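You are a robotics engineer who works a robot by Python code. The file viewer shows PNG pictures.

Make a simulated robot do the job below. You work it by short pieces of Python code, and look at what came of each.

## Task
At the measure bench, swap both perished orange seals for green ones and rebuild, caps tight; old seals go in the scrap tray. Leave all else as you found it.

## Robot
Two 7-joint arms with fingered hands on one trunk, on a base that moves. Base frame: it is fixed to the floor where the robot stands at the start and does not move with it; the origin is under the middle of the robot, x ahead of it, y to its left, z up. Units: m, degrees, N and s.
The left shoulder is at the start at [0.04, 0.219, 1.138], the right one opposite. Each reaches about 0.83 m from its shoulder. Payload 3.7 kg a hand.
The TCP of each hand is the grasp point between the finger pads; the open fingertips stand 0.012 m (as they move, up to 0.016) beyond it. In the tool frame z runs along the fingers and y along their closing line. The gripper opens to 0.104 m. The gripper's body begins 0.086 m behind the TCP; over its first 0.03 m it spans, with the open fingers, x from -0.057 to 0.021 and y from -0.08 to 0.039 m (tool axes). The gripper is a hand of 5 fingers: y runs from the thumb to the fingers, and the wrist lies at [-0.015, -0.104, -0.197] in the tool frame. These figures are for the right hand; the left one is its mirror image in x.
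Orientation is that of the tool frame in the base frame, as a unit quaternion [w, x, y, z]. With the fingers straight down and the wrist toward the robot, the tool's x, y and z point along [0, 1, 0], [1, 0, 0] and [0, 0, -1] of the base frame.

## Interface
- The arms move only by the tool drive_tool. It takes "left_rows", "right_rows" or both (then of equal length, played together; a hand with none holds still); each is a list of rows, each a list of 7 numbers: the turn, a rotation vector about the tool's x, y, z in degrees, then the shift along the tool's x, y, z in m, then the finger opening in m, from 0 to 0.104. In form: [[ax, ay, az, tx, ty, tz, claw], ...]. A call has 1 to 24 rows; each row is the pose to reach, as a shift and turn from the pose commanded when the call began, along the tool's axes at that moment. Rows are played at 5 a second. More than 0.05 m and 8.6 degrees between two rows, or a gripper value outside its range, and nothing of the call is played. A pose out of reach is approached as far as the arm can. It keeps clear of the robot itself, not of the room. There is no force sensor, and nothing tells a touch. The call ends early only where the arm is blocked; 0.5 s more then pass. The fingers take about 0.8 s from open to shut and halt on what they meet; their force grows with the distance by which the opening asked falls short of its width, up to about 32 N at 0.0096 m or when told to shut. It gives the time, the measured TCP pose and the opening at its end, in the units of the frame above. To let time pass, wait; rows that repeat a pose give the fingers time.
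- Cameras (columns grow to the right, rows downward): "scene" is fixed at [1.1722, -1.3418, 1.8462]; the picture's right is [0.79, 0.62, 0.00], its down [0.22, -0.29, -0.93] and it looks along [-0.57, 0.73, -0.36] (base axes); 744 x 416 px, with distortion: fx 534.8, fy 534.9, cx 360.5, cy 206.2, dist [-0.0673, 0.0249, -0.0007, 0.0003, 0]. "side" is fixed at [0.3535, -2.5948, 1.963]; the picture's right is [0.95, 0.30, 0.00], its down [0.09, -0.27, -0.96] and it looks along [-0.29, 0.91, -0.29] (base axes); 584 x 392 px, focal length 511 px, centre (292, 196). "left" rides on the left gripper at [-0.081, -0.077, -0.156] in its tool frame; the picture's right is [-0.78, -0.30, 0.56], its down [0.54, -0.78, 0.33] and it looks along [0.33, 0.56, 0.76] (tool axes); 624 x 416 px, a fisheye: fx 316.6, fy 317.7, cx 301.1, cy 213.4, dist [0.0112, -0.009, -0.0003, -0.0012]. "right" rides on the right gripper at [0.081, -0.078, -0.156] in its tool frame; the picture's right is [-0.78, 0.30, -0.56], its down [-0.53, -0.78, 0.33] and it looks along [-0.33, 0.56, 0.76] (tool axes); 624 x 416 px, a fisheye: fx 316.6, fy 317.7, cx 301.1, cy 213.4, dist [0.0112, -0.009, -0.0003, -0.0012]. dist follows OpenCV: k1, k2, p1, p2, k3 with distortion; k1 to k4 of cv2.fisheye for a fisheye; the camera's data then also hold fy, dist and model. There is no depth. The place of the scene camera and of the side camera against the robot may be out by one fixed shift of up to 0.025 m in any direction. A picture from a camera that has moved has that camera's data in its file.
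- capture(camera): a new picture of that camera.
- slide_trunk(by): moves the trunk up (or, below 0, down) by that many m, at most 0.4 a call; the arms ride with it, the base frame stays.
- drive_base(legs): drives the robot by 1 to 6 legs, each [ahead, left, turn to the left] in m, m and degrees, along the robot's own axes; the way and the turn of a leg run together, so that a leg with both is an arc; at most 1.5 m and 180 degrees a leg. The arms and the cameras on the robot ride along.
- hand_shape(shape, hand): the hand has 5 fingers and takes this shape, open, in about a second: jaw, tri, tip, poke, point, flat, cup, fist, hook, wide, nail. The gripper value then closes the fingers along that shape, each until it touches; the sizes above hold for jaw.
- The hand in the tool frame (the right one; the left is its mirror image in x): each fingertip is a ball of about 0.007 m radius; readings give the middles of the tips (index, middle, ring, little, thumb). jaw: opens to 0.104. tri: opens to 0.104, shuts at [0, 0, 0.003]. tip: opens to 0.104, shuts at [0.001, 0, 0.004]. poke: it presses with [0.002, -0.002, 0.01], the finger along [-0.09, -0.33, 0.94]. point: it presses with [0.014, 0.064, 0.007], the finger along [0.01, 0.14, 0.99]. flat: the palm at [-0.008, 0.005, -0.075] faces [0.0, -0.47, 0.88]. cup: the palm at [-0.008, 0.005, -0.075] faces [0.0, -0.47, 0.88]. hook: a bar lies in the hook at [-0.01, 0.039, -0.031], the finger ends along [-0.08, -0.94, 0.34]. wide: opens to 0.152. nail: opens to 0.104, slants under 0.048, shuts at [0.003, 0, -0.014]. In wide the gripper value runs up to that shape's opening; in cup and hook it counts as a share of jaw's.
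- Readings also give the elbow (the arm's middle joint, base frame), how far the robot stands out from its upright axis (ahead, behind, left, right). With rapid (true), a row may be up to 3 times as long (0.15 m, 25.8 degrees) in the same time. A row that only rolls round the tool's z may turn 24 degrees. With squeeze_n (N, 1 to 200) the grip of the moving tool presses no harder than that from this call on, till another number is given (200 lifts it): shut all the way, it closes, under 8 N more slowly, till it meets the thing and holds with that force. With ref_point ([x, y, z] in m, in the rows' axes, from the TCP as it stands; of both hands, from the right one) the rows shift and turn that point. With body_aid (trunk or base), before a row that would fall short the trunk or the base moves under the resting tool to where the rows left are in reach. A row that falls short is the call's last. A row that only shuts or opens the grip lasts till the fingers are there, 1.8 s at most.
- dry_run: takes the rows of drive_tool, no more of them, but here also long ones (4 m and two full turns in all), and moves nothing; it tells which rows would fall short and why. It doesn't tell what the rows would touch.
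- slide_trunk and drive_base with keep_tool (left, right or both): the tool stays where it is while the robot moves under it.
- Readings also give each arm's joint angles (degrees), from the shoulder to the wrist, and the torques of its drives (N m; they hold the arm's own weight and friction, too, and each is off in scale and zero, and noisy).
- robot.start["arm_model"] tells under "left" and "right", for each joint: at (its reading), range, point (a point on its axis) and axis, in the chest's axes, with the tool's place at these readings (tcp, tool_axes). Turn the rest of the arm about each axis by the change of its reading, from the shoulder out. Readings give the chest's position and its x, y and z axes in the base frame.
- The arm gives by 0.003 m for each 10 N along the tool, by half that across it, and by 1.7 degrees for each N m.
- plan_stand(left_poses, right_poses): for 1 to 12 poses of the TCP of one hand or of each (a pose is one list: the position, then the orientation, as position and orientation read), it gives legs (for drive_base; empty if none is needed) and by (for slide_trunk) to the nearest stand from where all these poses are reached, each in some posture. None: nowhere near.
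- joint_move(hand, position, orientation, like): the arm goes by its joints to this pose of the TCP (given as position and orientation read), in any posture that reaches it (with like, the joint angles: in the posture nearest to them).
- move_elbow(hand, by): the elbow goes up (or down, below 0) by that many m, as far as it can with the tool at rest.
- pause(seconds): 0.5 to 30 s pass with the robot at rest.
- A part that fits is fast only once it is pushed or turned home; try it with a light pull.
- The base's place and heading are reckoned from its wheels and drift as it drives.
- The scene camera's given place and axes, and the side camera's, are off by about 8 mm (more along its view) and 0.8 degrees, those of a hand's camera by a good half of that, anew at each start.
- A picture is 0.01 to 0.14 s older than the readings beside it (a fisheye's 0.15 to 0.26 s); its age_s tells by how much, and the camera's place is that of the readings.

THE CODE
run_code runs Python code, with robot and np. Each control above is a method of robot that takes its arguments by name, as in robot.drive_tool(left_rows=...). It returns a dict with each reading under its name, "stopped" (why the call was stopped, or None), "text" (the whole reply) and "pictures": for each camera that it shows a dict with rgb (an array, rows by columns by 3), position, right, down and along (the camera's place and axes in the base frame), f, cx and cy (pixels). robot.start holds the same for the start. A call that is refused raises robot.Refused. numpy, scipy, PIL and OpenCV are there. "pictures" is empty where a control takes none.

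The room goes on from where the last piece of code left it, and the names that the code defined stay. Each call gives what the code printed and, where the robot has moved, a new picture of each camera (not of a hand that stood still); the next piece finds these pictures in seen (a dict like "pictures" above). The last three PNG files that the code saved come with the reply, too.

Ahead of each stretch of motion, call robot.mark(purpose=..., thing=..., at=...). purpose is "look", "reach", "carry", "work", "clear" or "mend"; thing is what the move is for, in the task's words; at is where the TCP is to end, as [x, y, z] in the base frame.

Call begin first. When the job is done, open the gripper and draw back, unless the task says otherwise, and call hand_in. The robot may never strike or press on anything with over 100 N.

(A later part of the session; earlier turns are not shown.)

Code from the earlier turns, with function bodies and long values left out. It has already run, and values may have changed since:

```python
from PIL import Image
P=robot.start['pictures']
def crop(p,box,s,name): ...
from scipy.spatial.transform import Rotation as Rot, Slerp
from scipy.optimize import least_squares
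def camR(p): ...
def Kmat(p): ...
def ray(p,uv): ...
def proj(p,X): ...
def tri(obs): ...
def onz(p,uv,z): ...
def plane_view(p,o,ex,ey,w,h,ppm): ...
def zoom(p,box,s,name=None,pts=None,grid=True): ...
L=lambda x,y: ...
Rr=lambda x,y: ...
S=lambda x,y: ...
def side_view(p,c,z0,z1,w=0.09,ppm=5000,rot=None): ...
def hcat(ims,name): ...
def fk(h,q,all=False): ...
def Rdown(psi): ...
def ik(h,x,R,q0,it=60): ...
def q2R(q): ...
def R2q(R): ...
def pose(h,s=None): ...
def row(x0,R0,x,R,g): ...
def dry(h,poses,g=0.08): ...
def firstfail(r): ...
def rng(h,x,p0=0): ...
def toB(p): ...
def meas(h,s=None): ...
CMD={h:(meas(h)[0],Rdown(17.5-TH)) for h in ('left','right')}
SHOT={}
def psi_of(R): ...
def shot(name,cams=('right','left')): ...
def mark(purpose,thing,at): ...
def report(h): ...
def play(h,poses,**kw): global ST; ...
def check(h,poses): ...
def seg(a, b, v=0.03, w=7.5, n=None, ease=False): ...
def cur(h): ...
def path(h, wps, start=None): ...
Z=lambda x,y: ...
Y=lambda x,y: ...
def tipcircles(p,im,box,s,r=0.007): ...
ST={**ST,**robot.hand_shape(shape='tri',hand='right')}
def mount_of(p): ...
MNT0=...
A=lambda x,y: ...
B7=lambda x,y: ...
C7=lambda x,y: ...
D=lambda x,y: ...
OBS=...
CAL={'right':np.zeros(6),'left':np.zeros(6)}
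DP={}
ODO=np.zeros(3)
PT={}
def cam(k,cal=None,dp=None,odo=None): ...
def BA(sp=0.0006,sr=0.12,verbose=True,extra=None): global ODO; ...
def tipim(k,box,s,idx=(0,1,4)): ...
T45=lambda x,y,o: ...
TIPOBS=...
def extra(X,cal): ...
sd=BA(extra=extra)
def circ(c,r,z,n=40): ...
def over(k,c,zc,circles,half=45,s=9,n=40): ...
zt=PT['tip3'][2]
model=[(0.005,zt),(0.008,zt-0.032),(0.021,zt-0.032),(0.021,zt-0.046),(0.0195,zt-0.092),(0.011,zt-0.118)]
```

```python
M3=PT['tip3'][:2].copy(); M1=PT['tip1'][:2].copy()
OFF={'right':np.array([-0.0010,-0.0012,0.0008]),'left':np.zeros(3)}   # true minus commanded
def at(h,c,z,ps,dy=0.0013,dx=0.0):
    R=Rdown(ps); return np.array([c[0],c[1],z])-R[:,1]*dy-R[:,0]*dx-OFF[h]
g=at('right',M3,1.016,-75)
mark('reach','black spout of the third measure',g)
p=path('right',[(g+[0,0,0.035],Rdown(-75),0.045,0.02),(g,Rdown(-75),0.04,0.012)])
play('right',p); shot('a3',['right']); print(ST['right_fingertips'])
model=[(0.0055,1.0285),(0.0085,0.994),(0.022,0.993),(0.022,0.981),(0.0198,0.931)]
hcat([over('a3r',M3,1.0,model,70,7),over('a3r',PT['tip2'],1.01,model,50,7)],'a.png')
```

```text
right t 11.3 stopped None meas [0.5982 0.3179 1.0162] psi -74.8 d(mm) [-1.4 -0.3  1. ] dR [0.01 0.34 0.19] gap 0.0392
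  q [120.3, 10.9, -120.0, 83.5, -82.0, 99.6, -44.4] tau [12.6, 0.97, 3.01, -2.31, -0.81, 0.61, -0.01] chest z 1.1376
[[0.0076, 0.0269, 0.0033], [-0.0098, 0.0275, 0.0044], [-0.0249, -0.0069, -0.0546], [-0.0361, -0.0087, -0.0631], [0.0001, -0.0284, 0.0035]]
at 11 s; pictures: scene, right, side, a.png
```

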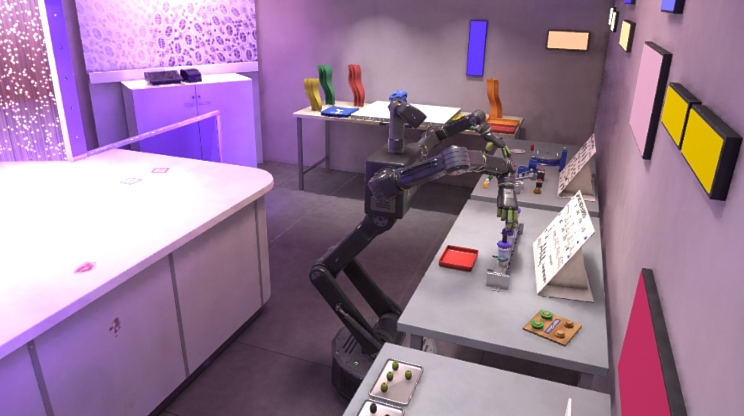

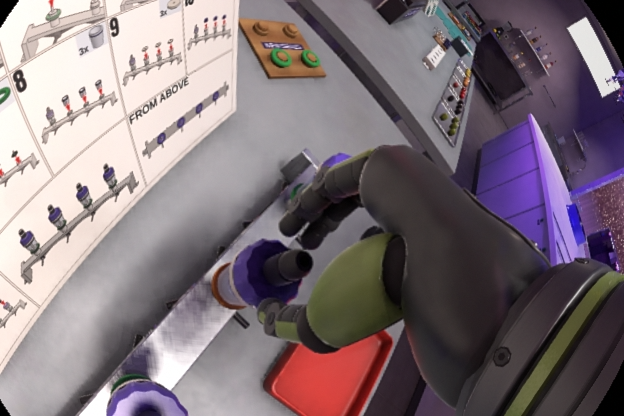

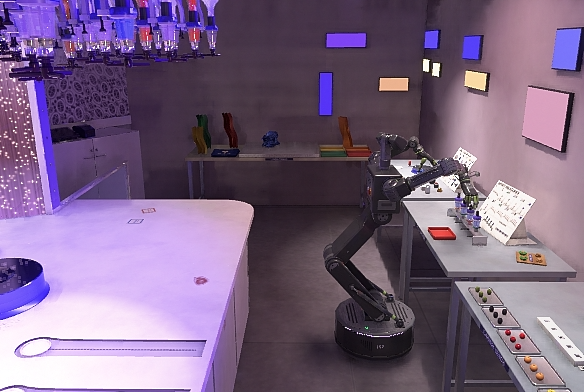

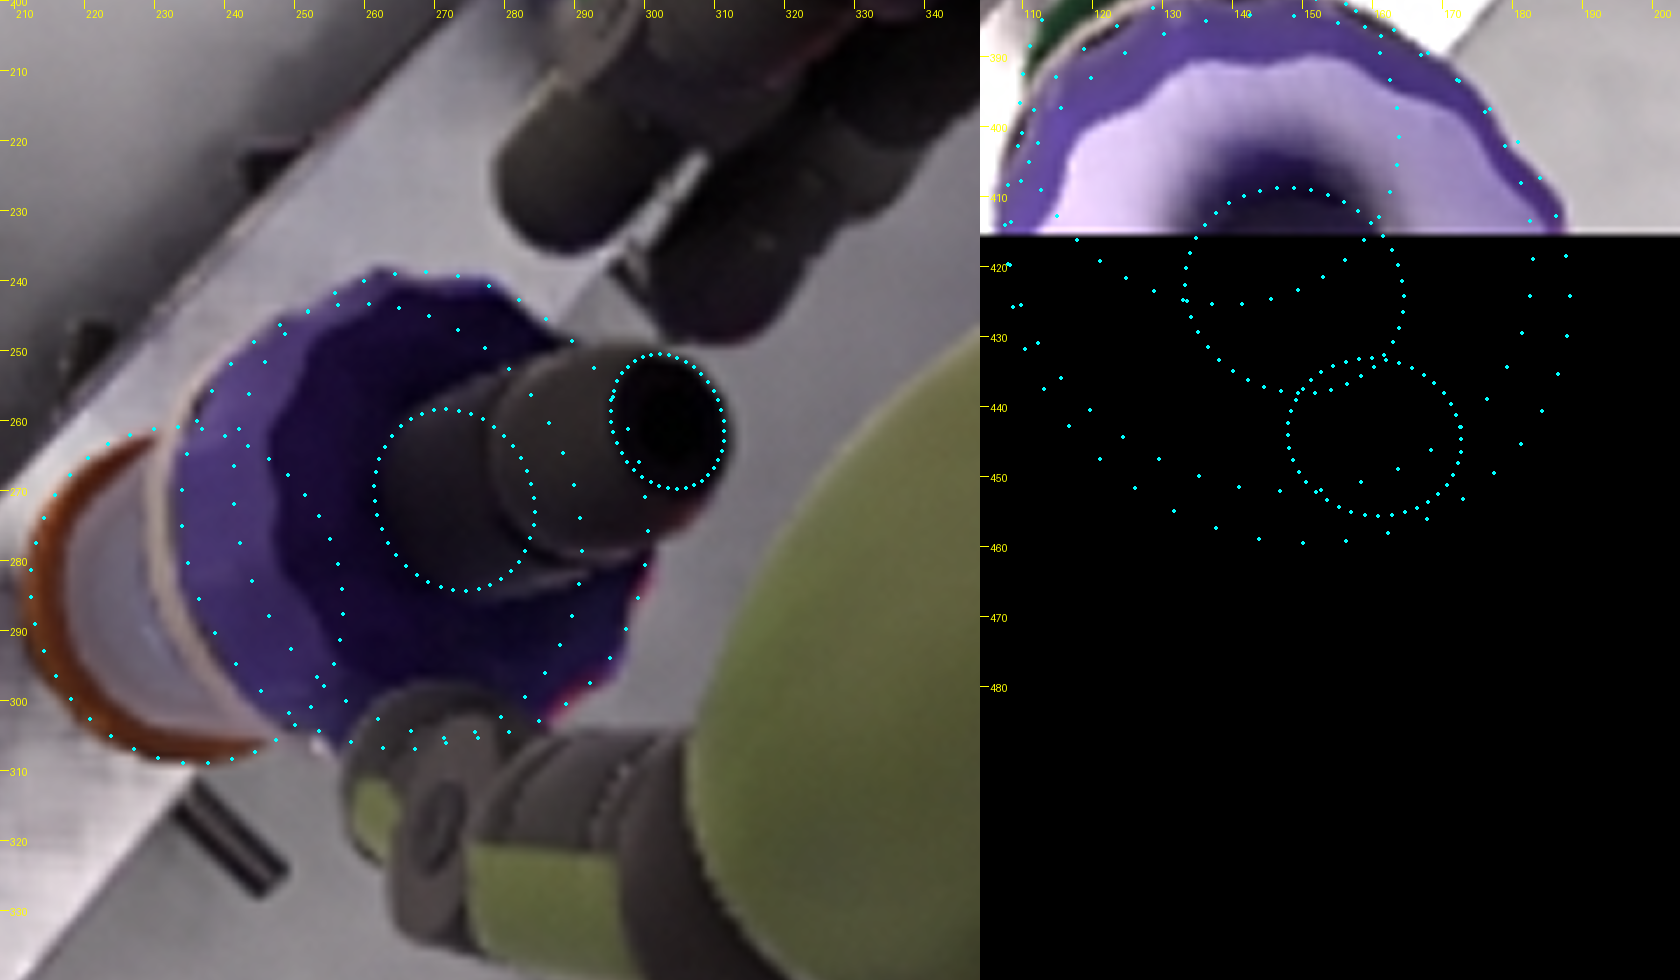

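```python
def grip(h,g,**kw):
    x,R,_=cur(h); ok=play(h,[(x,R,g)],**kw); print('  tips',[ST[h+'_fingertips'][i] for i in (0,1,4)]); return ok
mark('work','pull the black spout off the third measure',CMD['right'][0]+[0,0,0.04])
grip('right',0.0,squeeze_n=20); shot('a4',['right'])
hcat([over('a4r',M3,1.0,model,70,7),over('a4r',M3,1.0,None,70,7)],'a.png')
```

```text
right t 13.2 stopped None meas [0.5985 0.3178 1.0162] psi -74.8 d(mm) [-1.1 -0.5  1. ] dR [-0.11  0.35  0.19] gap 0.0081
  q [120.3, 10.8, -120.0, 83.5, -82.1, 99.7, -44.4] tau [13.0, 0.55, 3.16, -2.01, -0.46, 0.46, -0.02] chest z 1.1376
  tips [[0.0092, 0.0105, 0.0053], [-0.0091, 0.0129, 0.0045], [-0.0002, -0.012, 0.003]]
at 13 s; pictures: scene, right, side, a.png
```

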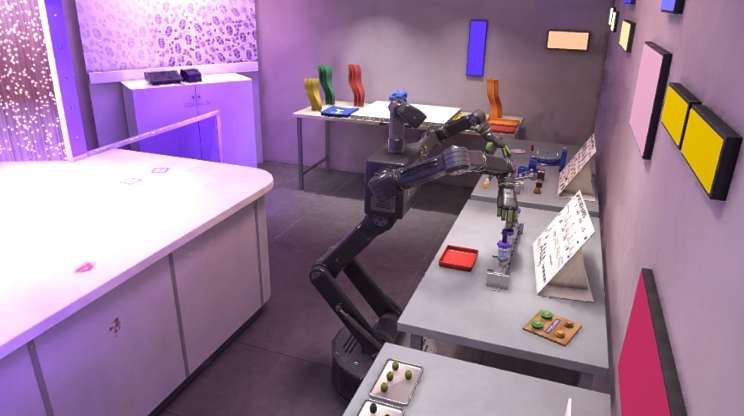

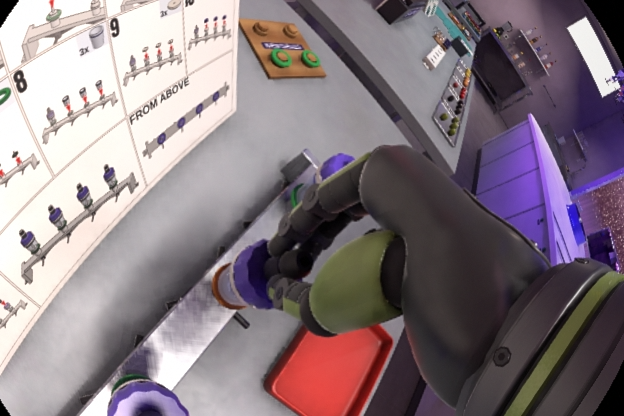

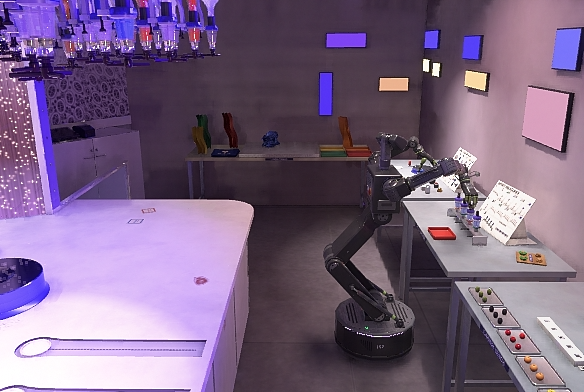

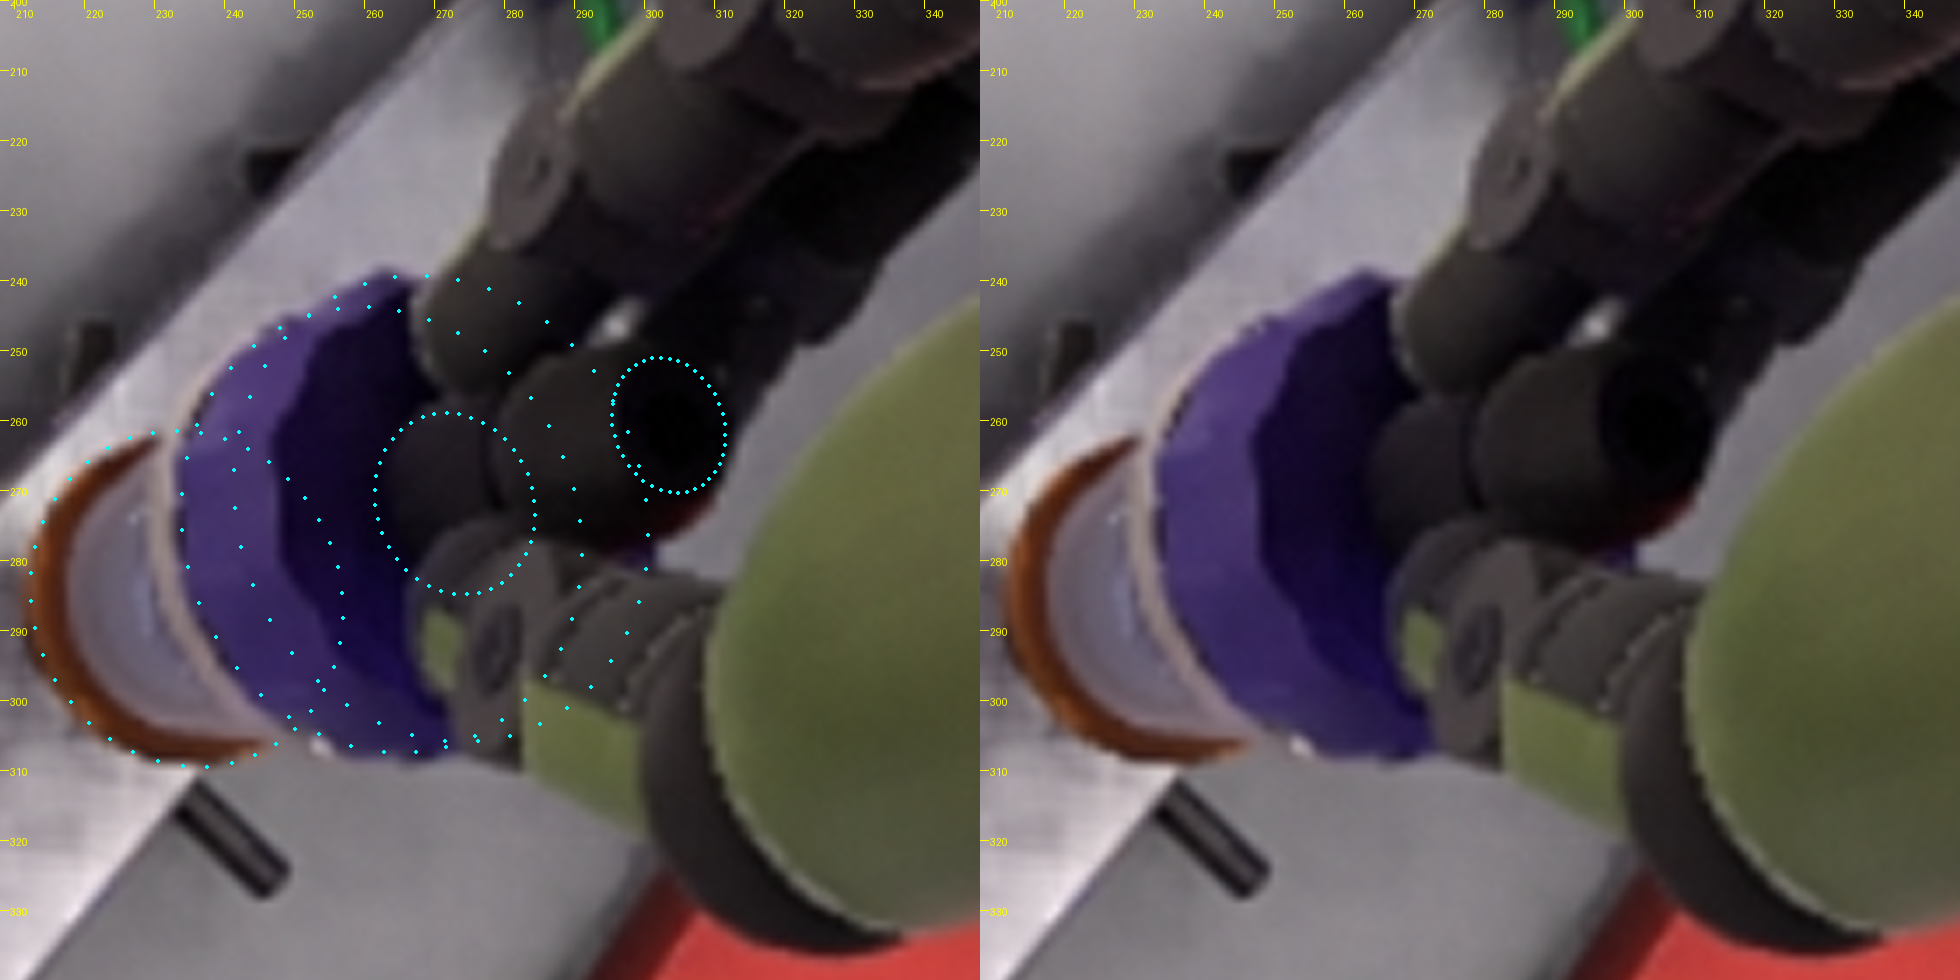

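```python
x,R,g=cur('right')
play('right',[(x+[0,0,d],R,g) for d in (0.002,0.005,0.008,0.012,0.017,0.023,0.030,0.038)]); shot('a5',['right']); print(ST['right_fingertips'])
def bright(im,gm=0.6): return Image.fromarray((255*(np.asarray(im)/255.)**gm).astype(np.uint8))
hcat([bright(zoom(SHOT['a4r'],(200,200,340,340),7)),bright(zoom(SHOT['a5r'],(200,200,340,340),7))],'a.png')
```

```text
right t 15.2 stopped None meas [0.5989 0.3185 1.0526] psi -75.0 d(mm) [-0.7  0.2 -0.6] dR [ 0.01  0.23 -0.03] gap 0.0079
  q [123.3, 10.6, -118.2, 80.6, -80.5, 103.0, -47.9] tau [12.83, 1.2, 2.82, -2.36, -0.84, 0.58, 0.0] chest z 1.1376
[[0.0102, 0.0102, 0.0055], [-0.0073, 0.0118, 0.0037], [-0.0255, -0.004, -0.0661], [-0.0371, -0.0047, -0.0701], [-0.0002, -0.012, 0.003]]
at 15 s; pictures: scene, right, side, a.png
```

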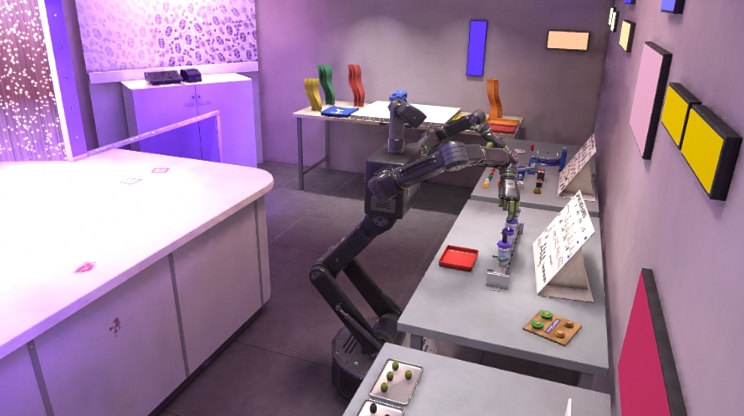

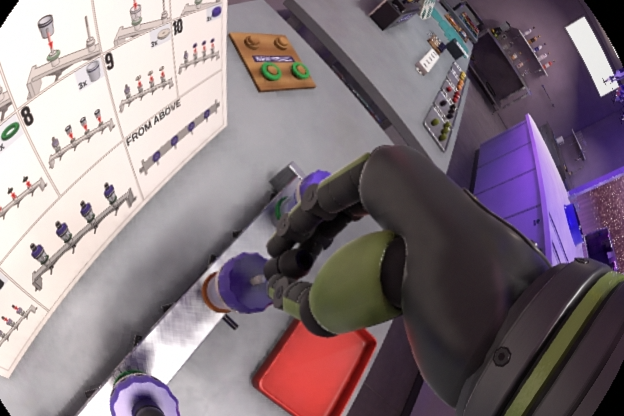

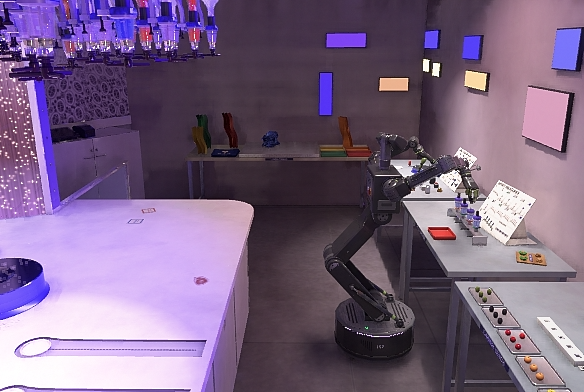

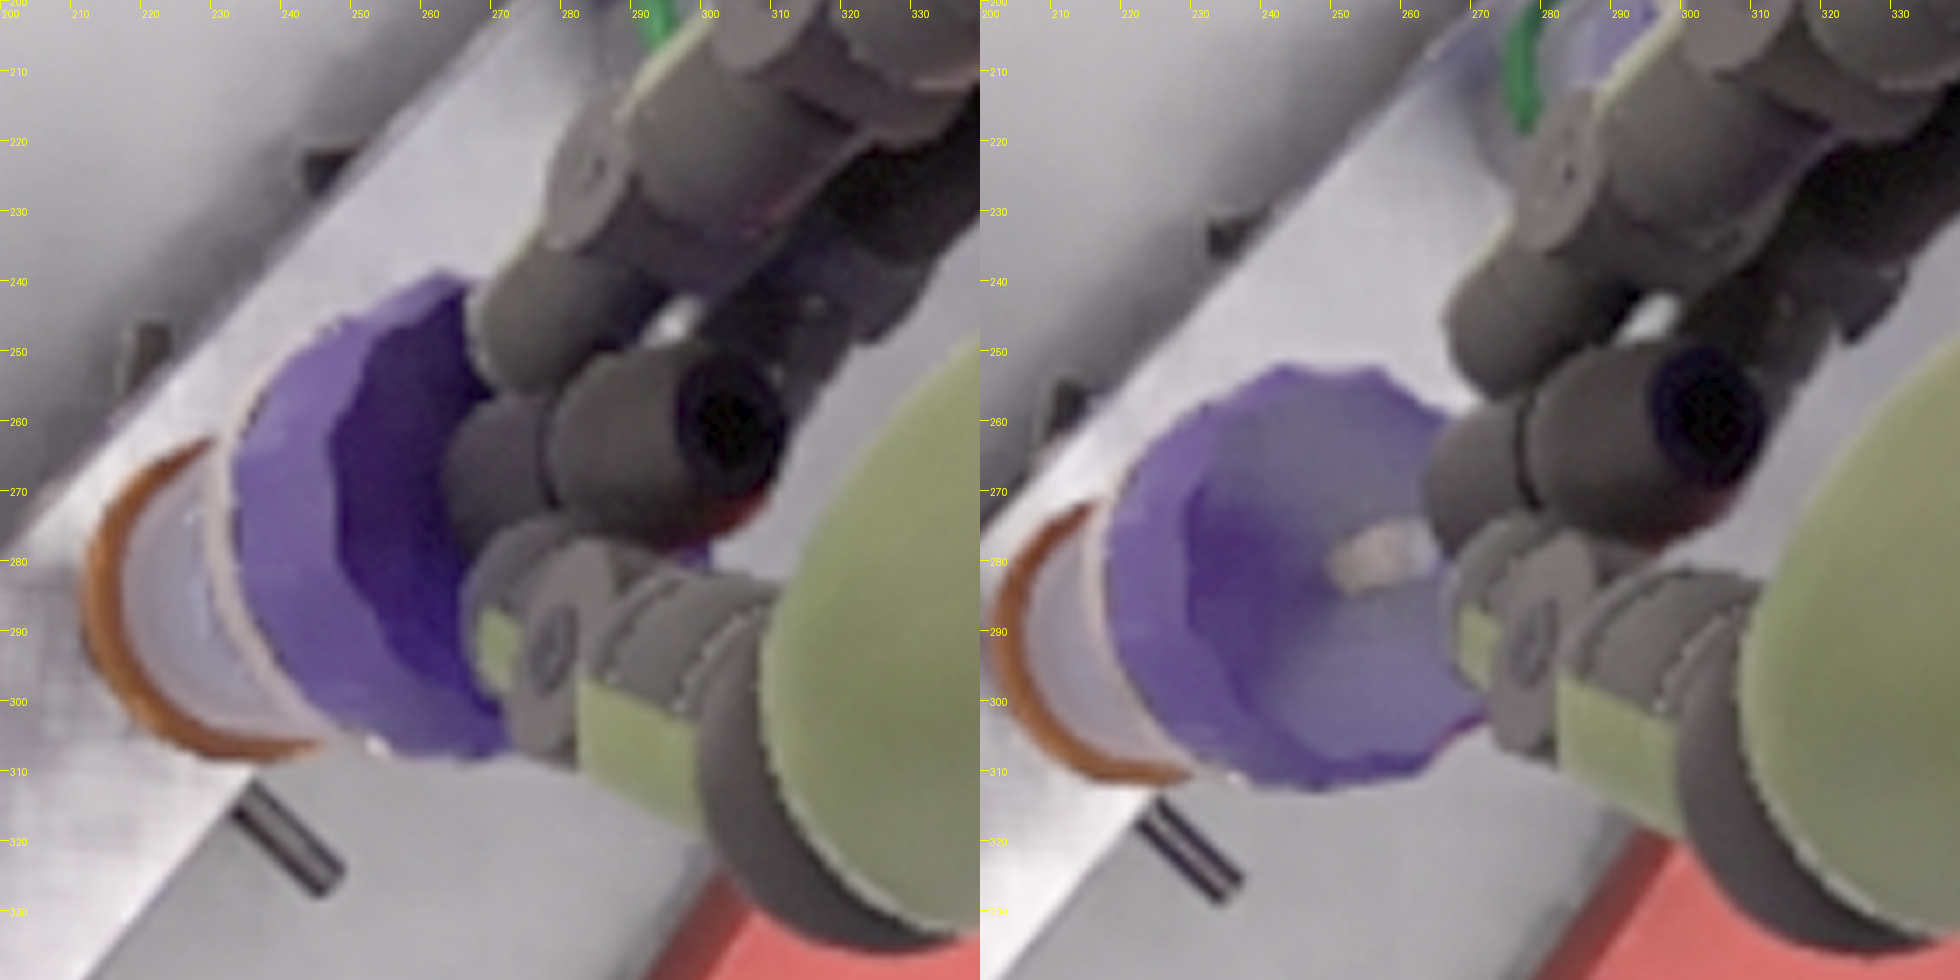

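```python
def flow(h,pts,psi=None,g=None,v=0.04,v0=0.015,v1=0.008,rad=0.04,turn=(0.0,1.0),gt=(0.0,1.0),w=8.0,Rend=None,start=None):
    x0,R0,g0=start or cur(h); Pn=[x0]+[np.array(p,float) for p in pts]; D=[x0]
    for i in range(1,len(Pn)-1):
        a,b,c=Pn[i-1:i+2]; la,lc=np.linalg.norm(b-a),np.linalg.norm(c-b)
        ra=min(rad,la*(1 if i==1 else 0.5)); rc=min(rad,lc*(1 if i==len(Pn)-2 else 0.5))
        s,e=b+(a-b)/la*ra,b+(c-b)/lc*rc
        D+=[(1-t)**2*s+2*t*(1-t)*b+t*t*e for t in np.linspace(0,1,15)]
    D=np.array(D+[Pn[-1]]); sl=np.r_[0,np.cumsum(np.linalg.norm(np.diff(D,axis=0),axis=1))]; Lt=sl[-1]
    S=np.linspace(0,Lt,600); X=np.c_[[np.interp(S,sl,D[:,k]) for k in range(3)]].T
    def ramp(r): t=np.clip((S/Lt-r[0])/(r[1]-r[0]),0,1); return 0.5*t+0.5*t*t*(3-2*t)
    if Rend is not None: rv=Rot.from_matrix(Rend@R0.T).as_rotvec()
    elif psi is not None: rv=np.array([0,0,np.radians(psi-PSI[h])])
    else: rv=np.zeros(3)
    f=ramp(turn); G=g0+((g0 if g is None else g)-g0)*ramp(gt)
    vv=np.minimum(v,np.minimum(np.sqrt(v0**2+2*0.008*S),np.sqrt(v1**2+2*0.005*(Lt-S))))
    dt=np.maximum(np.diff(S)/vv[1:],np.diff(f)*np.degrees(np.linalg.norm(rv))/w); T=np.r_[0,np.cumsum(dt)]; n=int(np.ceil(T[-1]))
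    ts=np.arange(1,n+1)/n*T[-1]
    return [(np.array([np.interp(t,T,X[:,k]) for k in range(3)]),Rot.from_rotvec(rv*np.interp(t,T,f)).as_matrix()@R0,float(np.interp(t,T,G))) for t in ts]
class _Psi:
    def __getitem__(s,h):
        p=psi_of(CMD[h][1]); return p-360 if (h=='right' and p>100) else (p+360 if (h=='left' and p<-140) else p)
PSI=_Psi()
def go(h,poses,**kw):
    if check(h,poses): return play(h,poses,**kw)
    print('NOT PLAYED'); return False
for uv in [(200,318),(186,408),(288,414)]: print('tray',onz(cam('a1r'),uv,0.87))
for uv in [(306,281),(239,366)]: print('tray',onz(cam('a2r'),uv,0.87))
over('a5r',M3,1.0,[(0.0035,1.008),(0.0035,0.9965),(0.021,0.9965)],40,14,24).save('b.png')
ZT=0.850; PK={'spout':np.array([0.475,0.42]),'cap':np.array([0.475,0.49]),'chamber':np.array([0.475,0.56]),'disc':np.array([0.475,0.63])}
e=at('right',PK['spout'],ZT+0.0197+0.008,-25)
mark('carry','black spout, to the bench top',e-[0,0,0.008])
go('right',flow('right',[(e[0],e[1],1.055),e],psi=-25,rad=0.07,turn=(0,0.75)))
shot('a6',['right'])
hcat([bright(zoom(SHOT['a6r'],(200,200,340,340),7),0.8)],'a.png')
```

```text
tray [0.4897 0.354  0.87  ]
tray [0.3621 0.3566 0.87  ]
tray [0.3618 0.1974 0.87  ]
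tray [0.4855 0.1989 0.87  ]
tray [0.4951 0.3545 0.87  ]
right t 18.3 stopped None meas [0.4747 0.4227 0.8777] psi -24.9 d(mm) [-0.1  1.   0.8] dR [-0.09  0.21  0.07] gap 0.0088
  q [108.0, 6.0, -118.4, 118.4, -112.3, 85.7, -40.1] tau [11.25, 1.92, 3.39, -0.39, -0.68, 0.69, 0.0] chest z 1.137
at 18 s; pictures: scene, right, side, b.png, a.png
```

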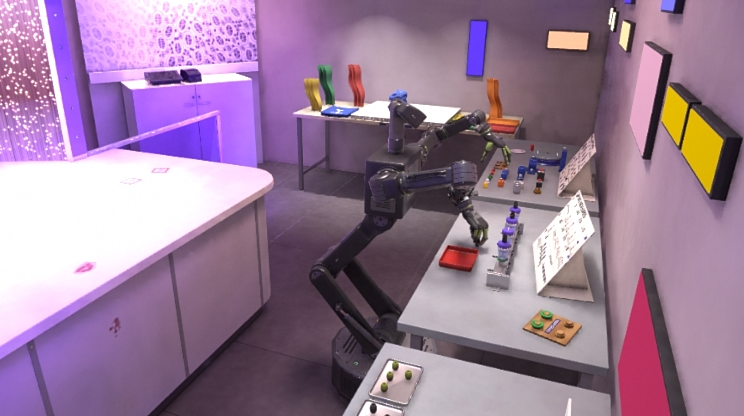

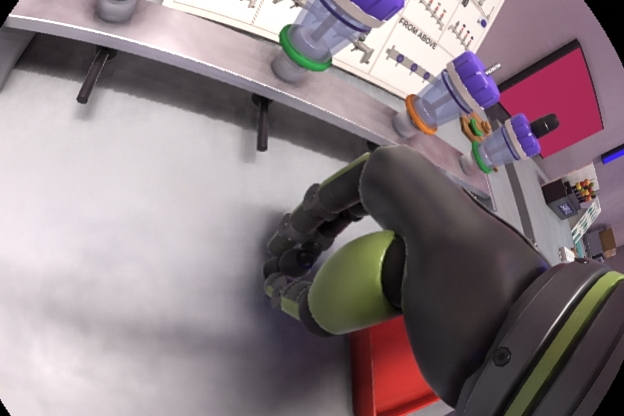

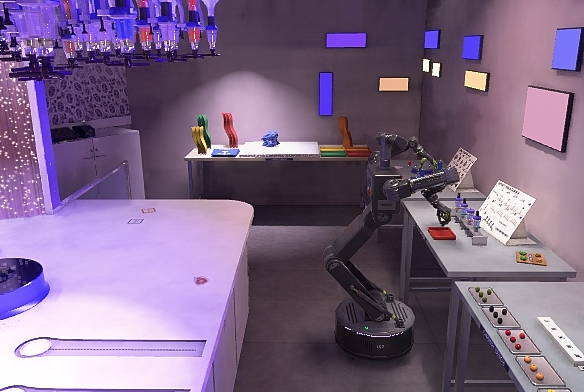

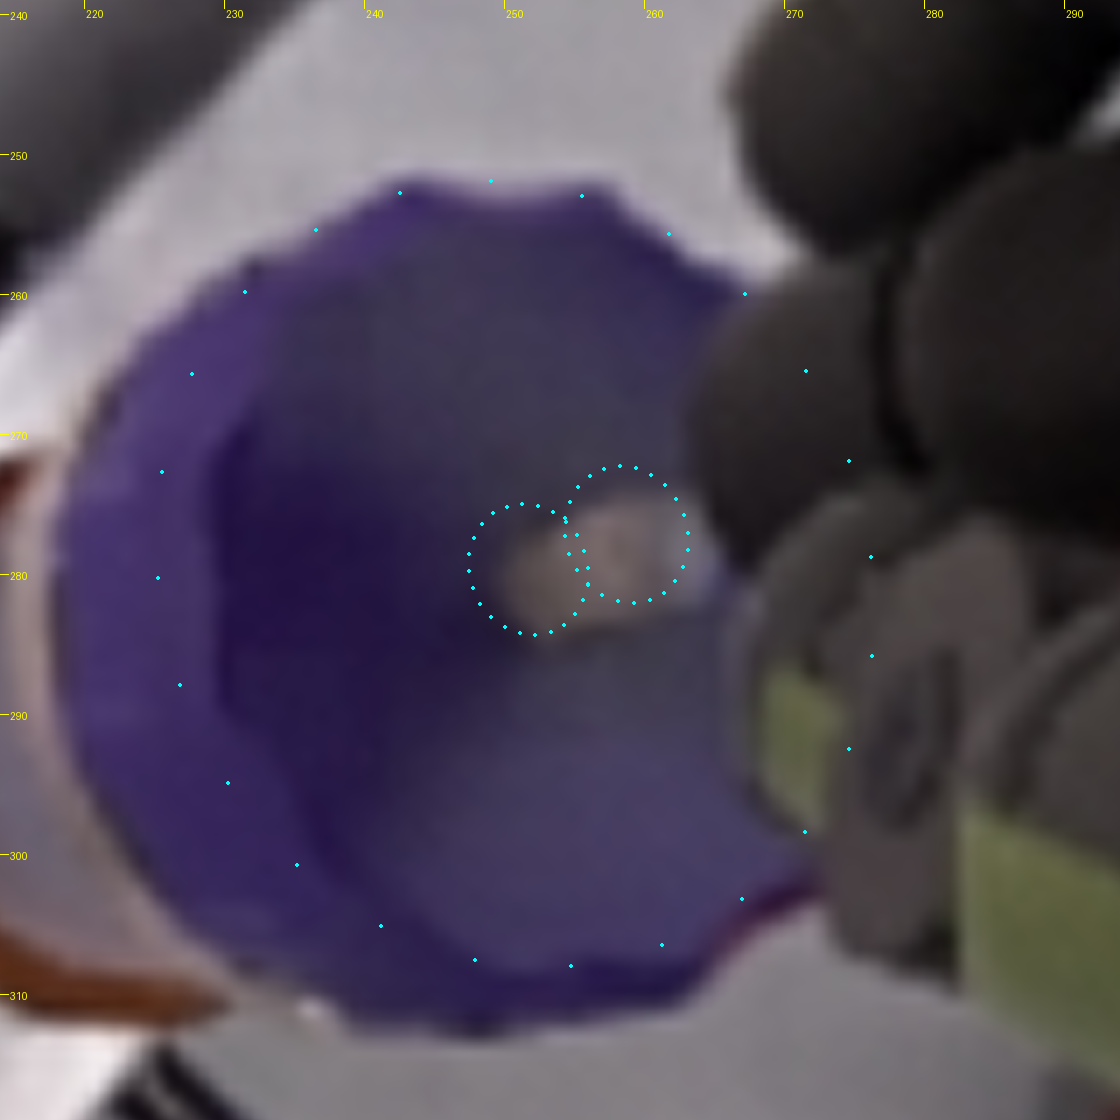

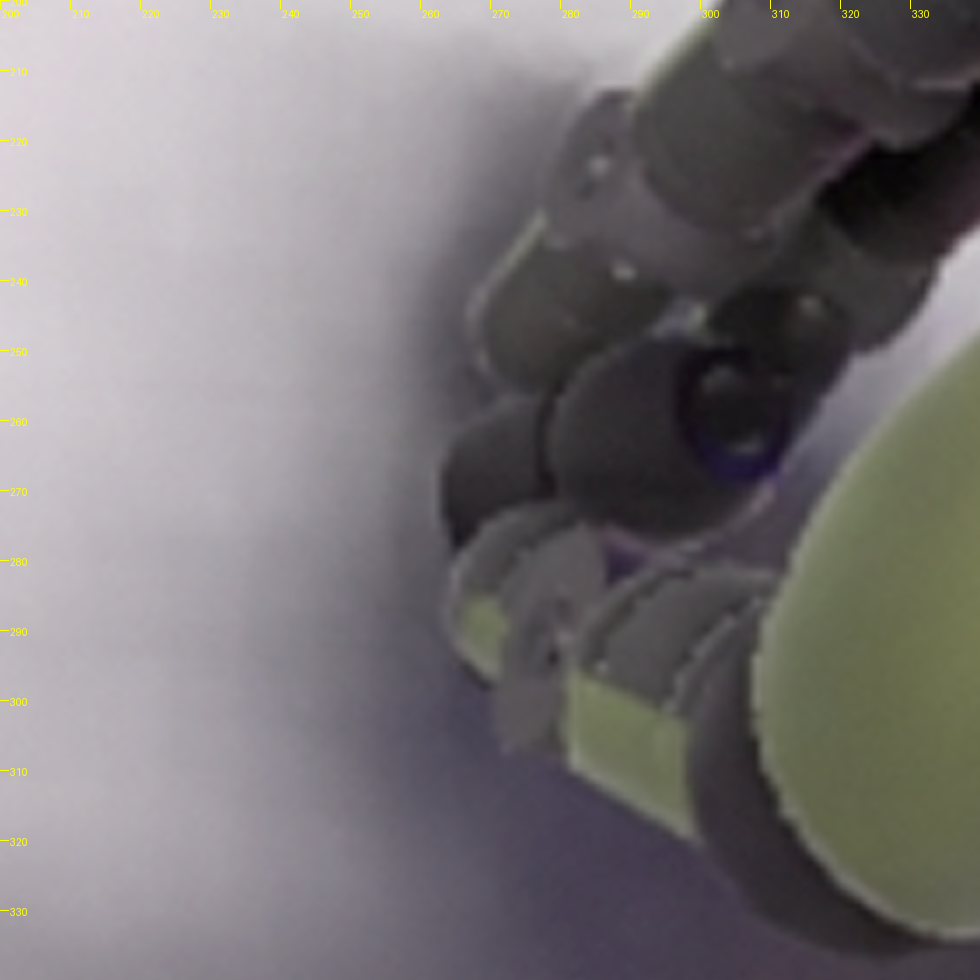

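```python
zoom(SHOT['a6r'],(380,30,570,190),8,'a.png'); zoom(SHOT['a6r'],(0,0,380,170),4.5,'b.png')
hcat([zoom(SHOT['a1r'],(10,130,70,220),9),zoom(SHOT['s1r'],(125,105,185,195),9),zoom(SHOT['s1l'],(460,85,520,175),9)],'c.png')
```

```text
at 18 s; pictures: a.png, b.png, c.png
```

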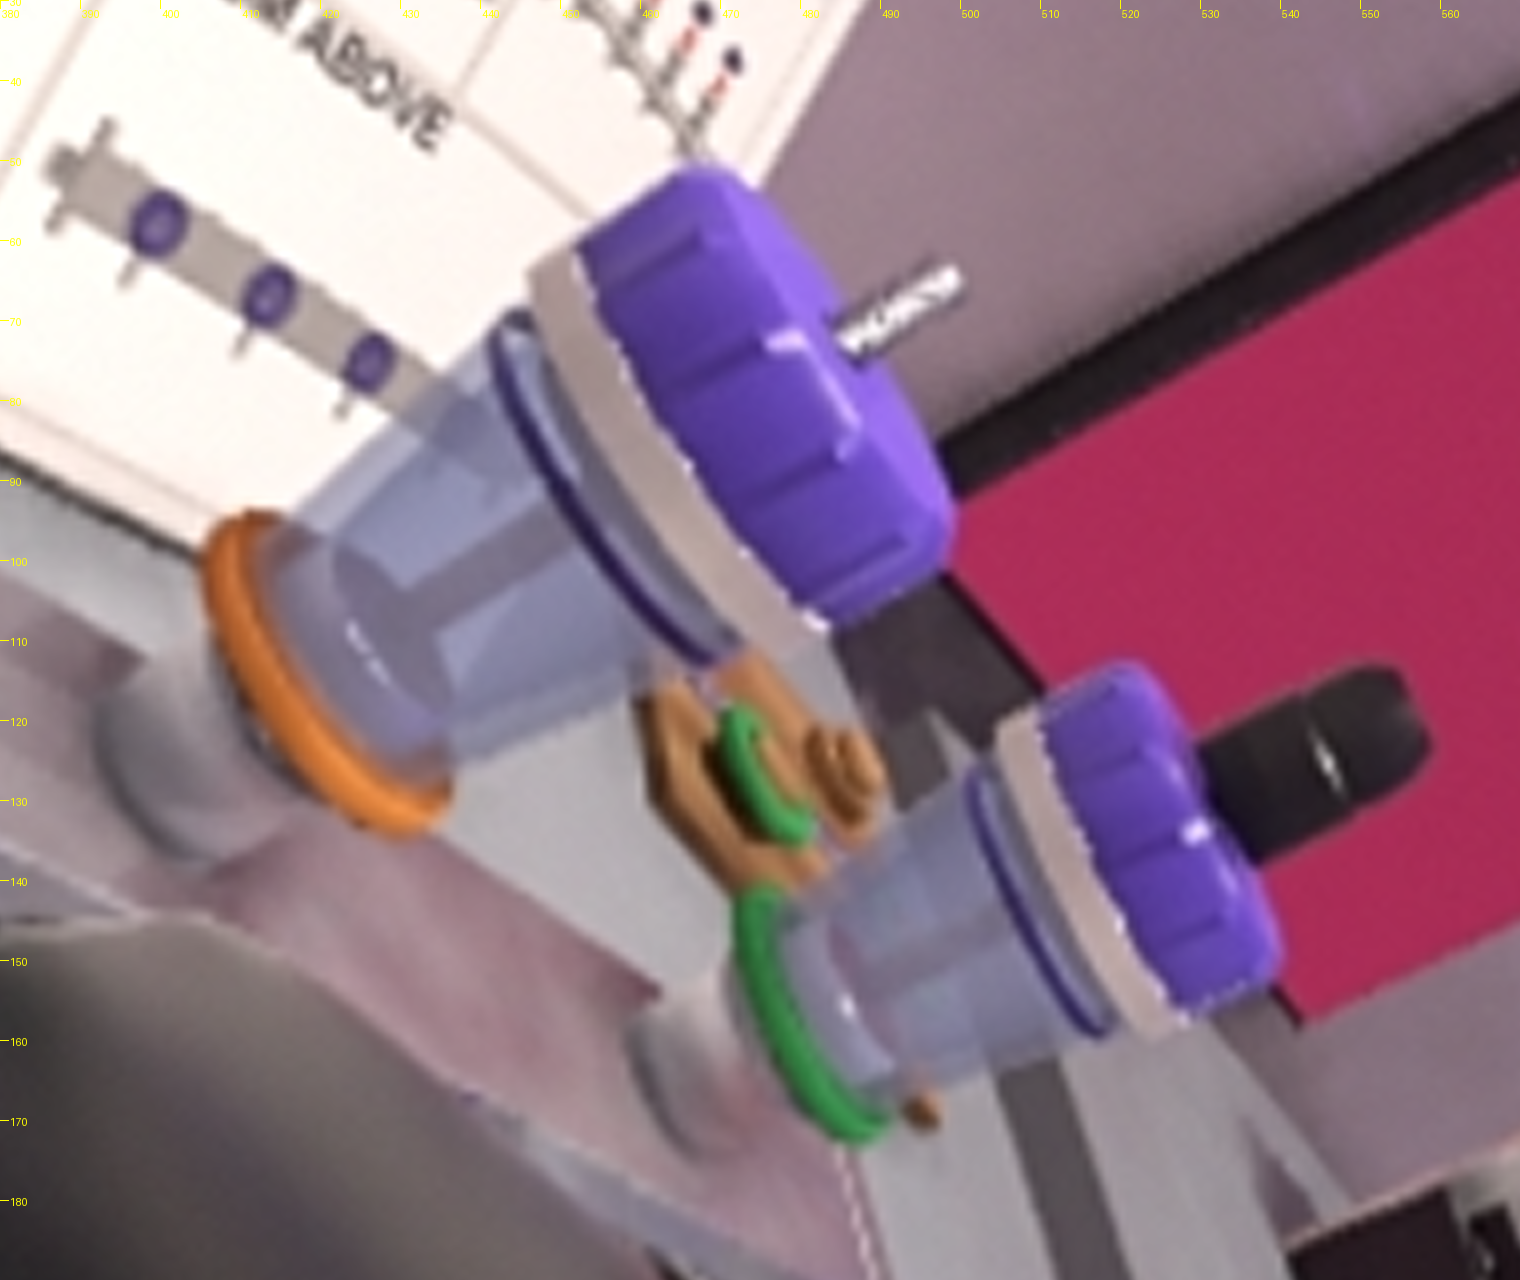

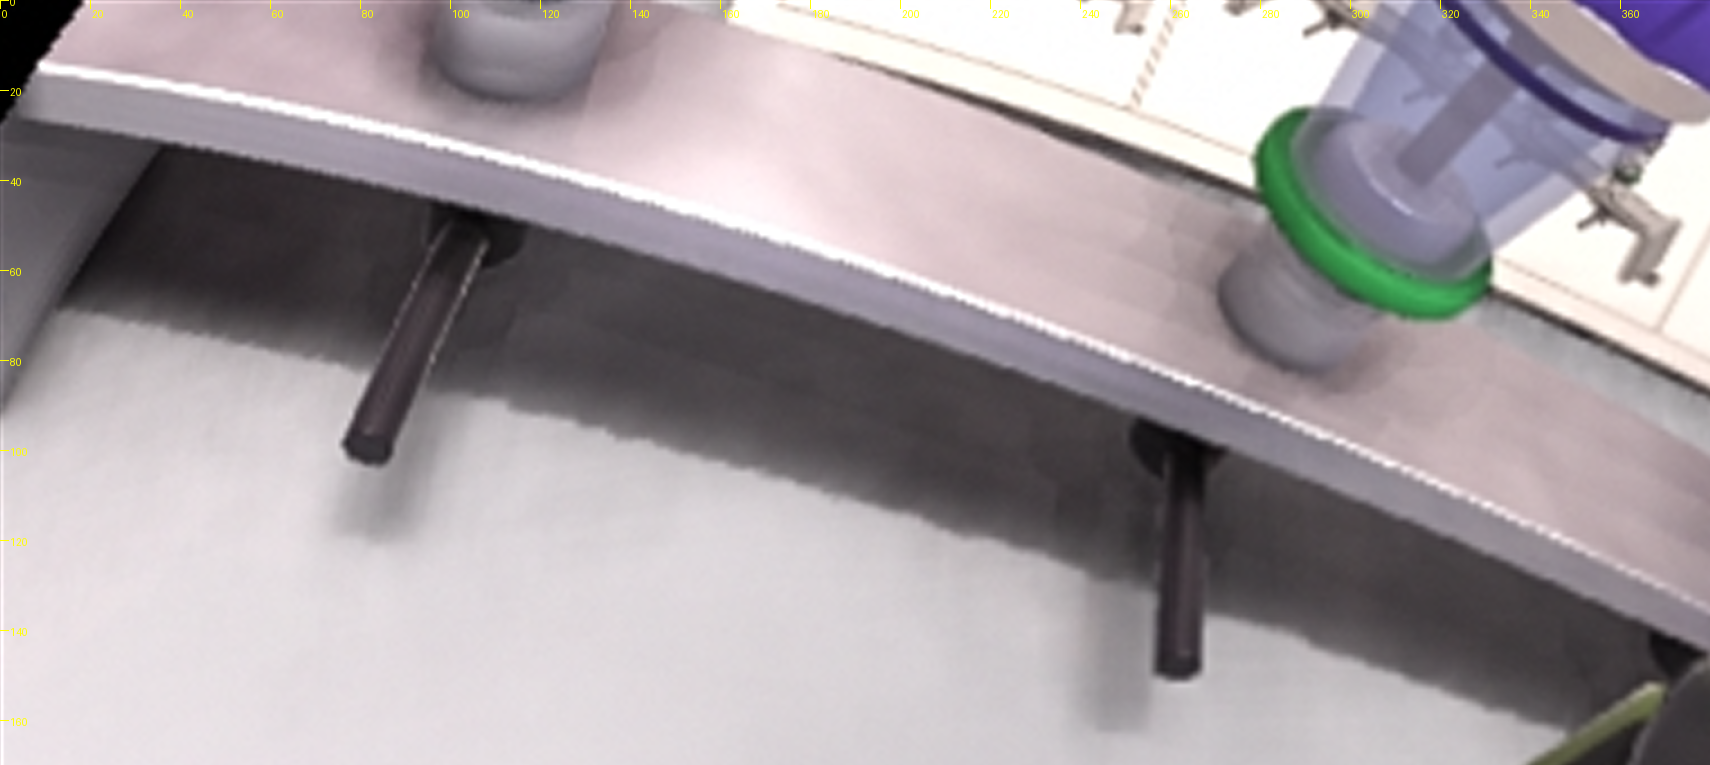

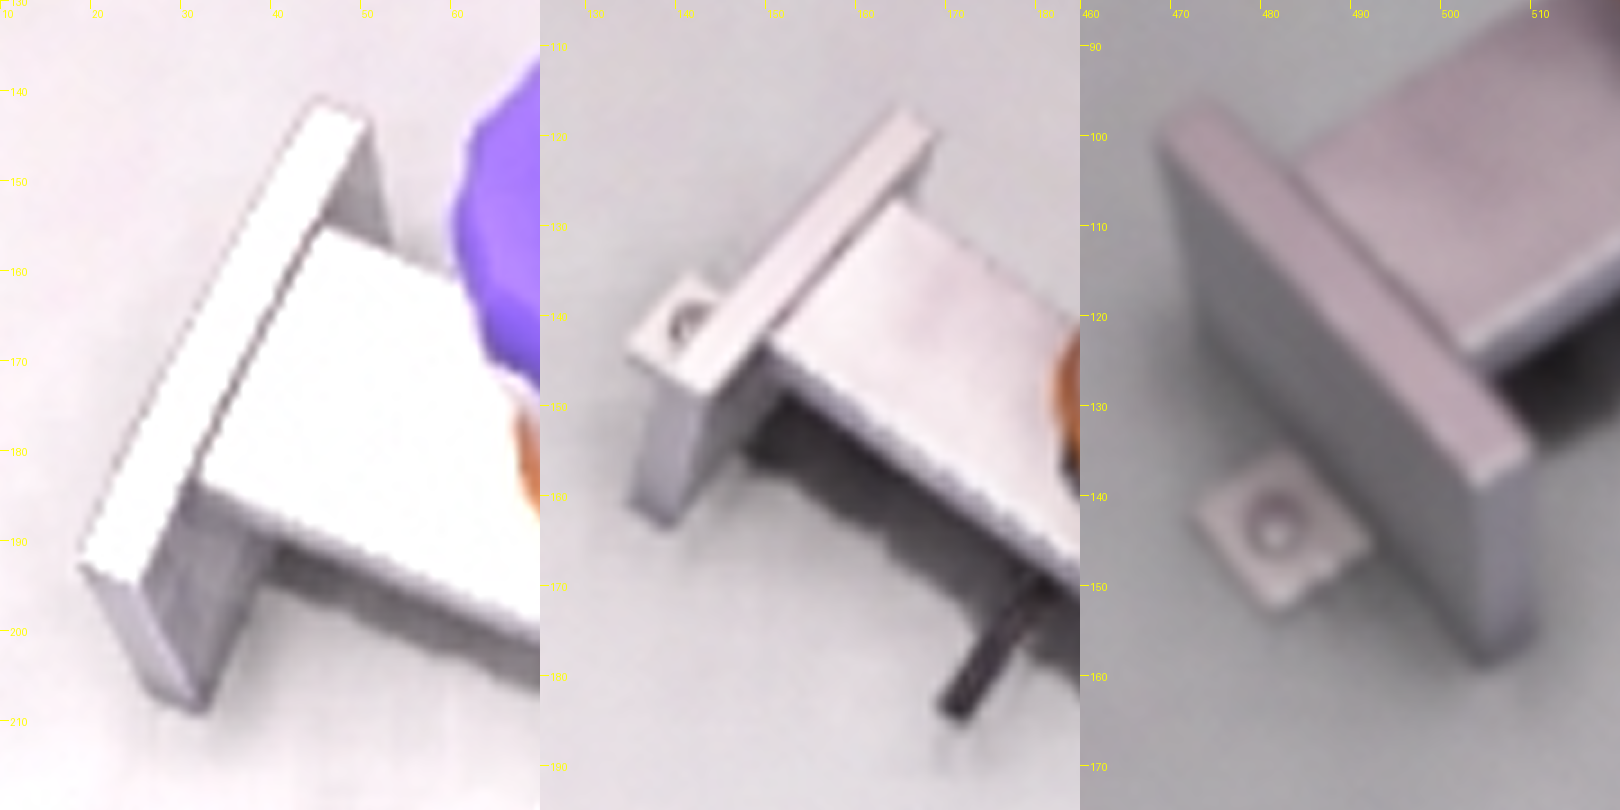

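```python
E8=lambda x,y:(380+x/8,30+y/8); F45=lambda x,y:(x/4.5,y/4.5)
OBS['a1r'].pop('plateF'); OBS['s1r'].pop('plateF'); OBS['s1l'].pop('plateF')
OBS['a1r'].update(footI=(10+203/9,130+716/9),topI=(10+139/9,130+586/9),topO=(10+78/9,130+564/9))
OBS['s1r'].update(footI=(125+(668-540)/9,105+533/9),topI=(125+(705-540)/9,105+394/9))
OBS['s1l'].update(footI=(460+(1533-1080)/9,85+636/9),topI=(460+(1533-1080)/9,85+448/9),topO=(460+(1479-1080)/9,85+488/9))
OBS['a6r']=dict(lever1=F45(367,447),lever2=F45(1177,665),fa1=E8(160,223),fa2=E8(269,296),fa3=E8(370,362),tip4=E8(1413,707),stem3=E8(956,275))
OBS['a5r']=dict(stem3=(260.8,277.9),lever3=(200+(1233-980)/7,200+893/7))
OBS['a3r']=dict(tip3=(208+665/7,200+421/7),lever3=(208+275/7,200+885/7))
sd=BA(extra=extra)
for m in ['tip1','tip2','tip3','tip4','stem3','footI','topI','g1','g2']: print(m,PT[m],(sd[m]*1000).round(1))
M3=PT['tip3'][:2].copy(); M1=PT['tip1'][:2].copy()
hcat([side_view(cam('a6r'),M3,0.89,1.035,0.07,8000),side_view(cam('a6r'),PT['tip4'],0.89,1.035,0.07,8000),side_view(cam('a6r'),PT['tip2'],0.89,1.035,0.07,8000)],'a.png')
print(cam('a6r')['position'])
```

```text
right [-7.1  1.3  1. ] [ 0.06 -0.07  0.07] sd [0.6 0.7 0.9] [0.1  0.09 0.15]
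left [-3.3 -7.2  1.4] [ 0.04 -0.08 -0.37] sd [1.2 1.1 1.1] [0.18 0.15 0.19]
odo [-0.0029  0.0049 -0.0064] cost 64.20433739042625
a1r rms 0.18 [-0.1  0.2  0. ] [ 0.1  -0.05 -0.12] []
a2r rms 0.28 [-0.1  0.3 -0.7] [0.16 0.18 0.2 ] []
s1r rms 0.27 [ 0.2  0.1 -0.1] [ 0.05 -0.03  0.01] []
s1l rms 0.24 [-0.1  0.  -0.1] [-0.02  0.02 -0.02] []
s0r rms 0.28 [-0.5 -0.1 -0.1] [-0.07  0.08  0.06] []
s0l rms 0.45 [0.5 0.1 0.7] [ 0.01 -0.07  0.04] [('p2', array([-1.3, -0.4]))]
a6r rms 0.14 [-0.3 -0.7  0.7] [-0.12 -0.03 -0.14] []
a5r rms 0.34 [ 0.6  0.  -0.1] [ 0.03 -0.14 -0.01] []
a3r rms 0.16 [-0.1  0.  -0.2] [-0.06 -0.03  0.02] []
tip1 [0.6053 0.5568 1.0281] [0.9 0.8 1. ]
tip2 [0.602  0.4364 1.0278] [0.6 0.6 1. ]
tip3 [0.5989 0.3159 1.0276] [0.5 0.7 1. ]
tip4 [0.5958 0.1956 1.0275] [0.7 0.9 1. ]
stem3 [0.5986 0.316  1.0093] [0.6 0.8 1. ]
footI [0.5668 0.6284 0.8516] [1.3 0.9 2.1]
topI [0.5667 0.6284 0.9044] [1.2 0.9 1.8]
g1 [ 0.7703 -0.03    0.8695] [1.5 1.7 1.7]
g2 [ 0.7438 -0.099   0.8698] [1.6 1.8 1.7]
[0.438  0.5217 1.0322]
at 18 s; pictures: a.png
```

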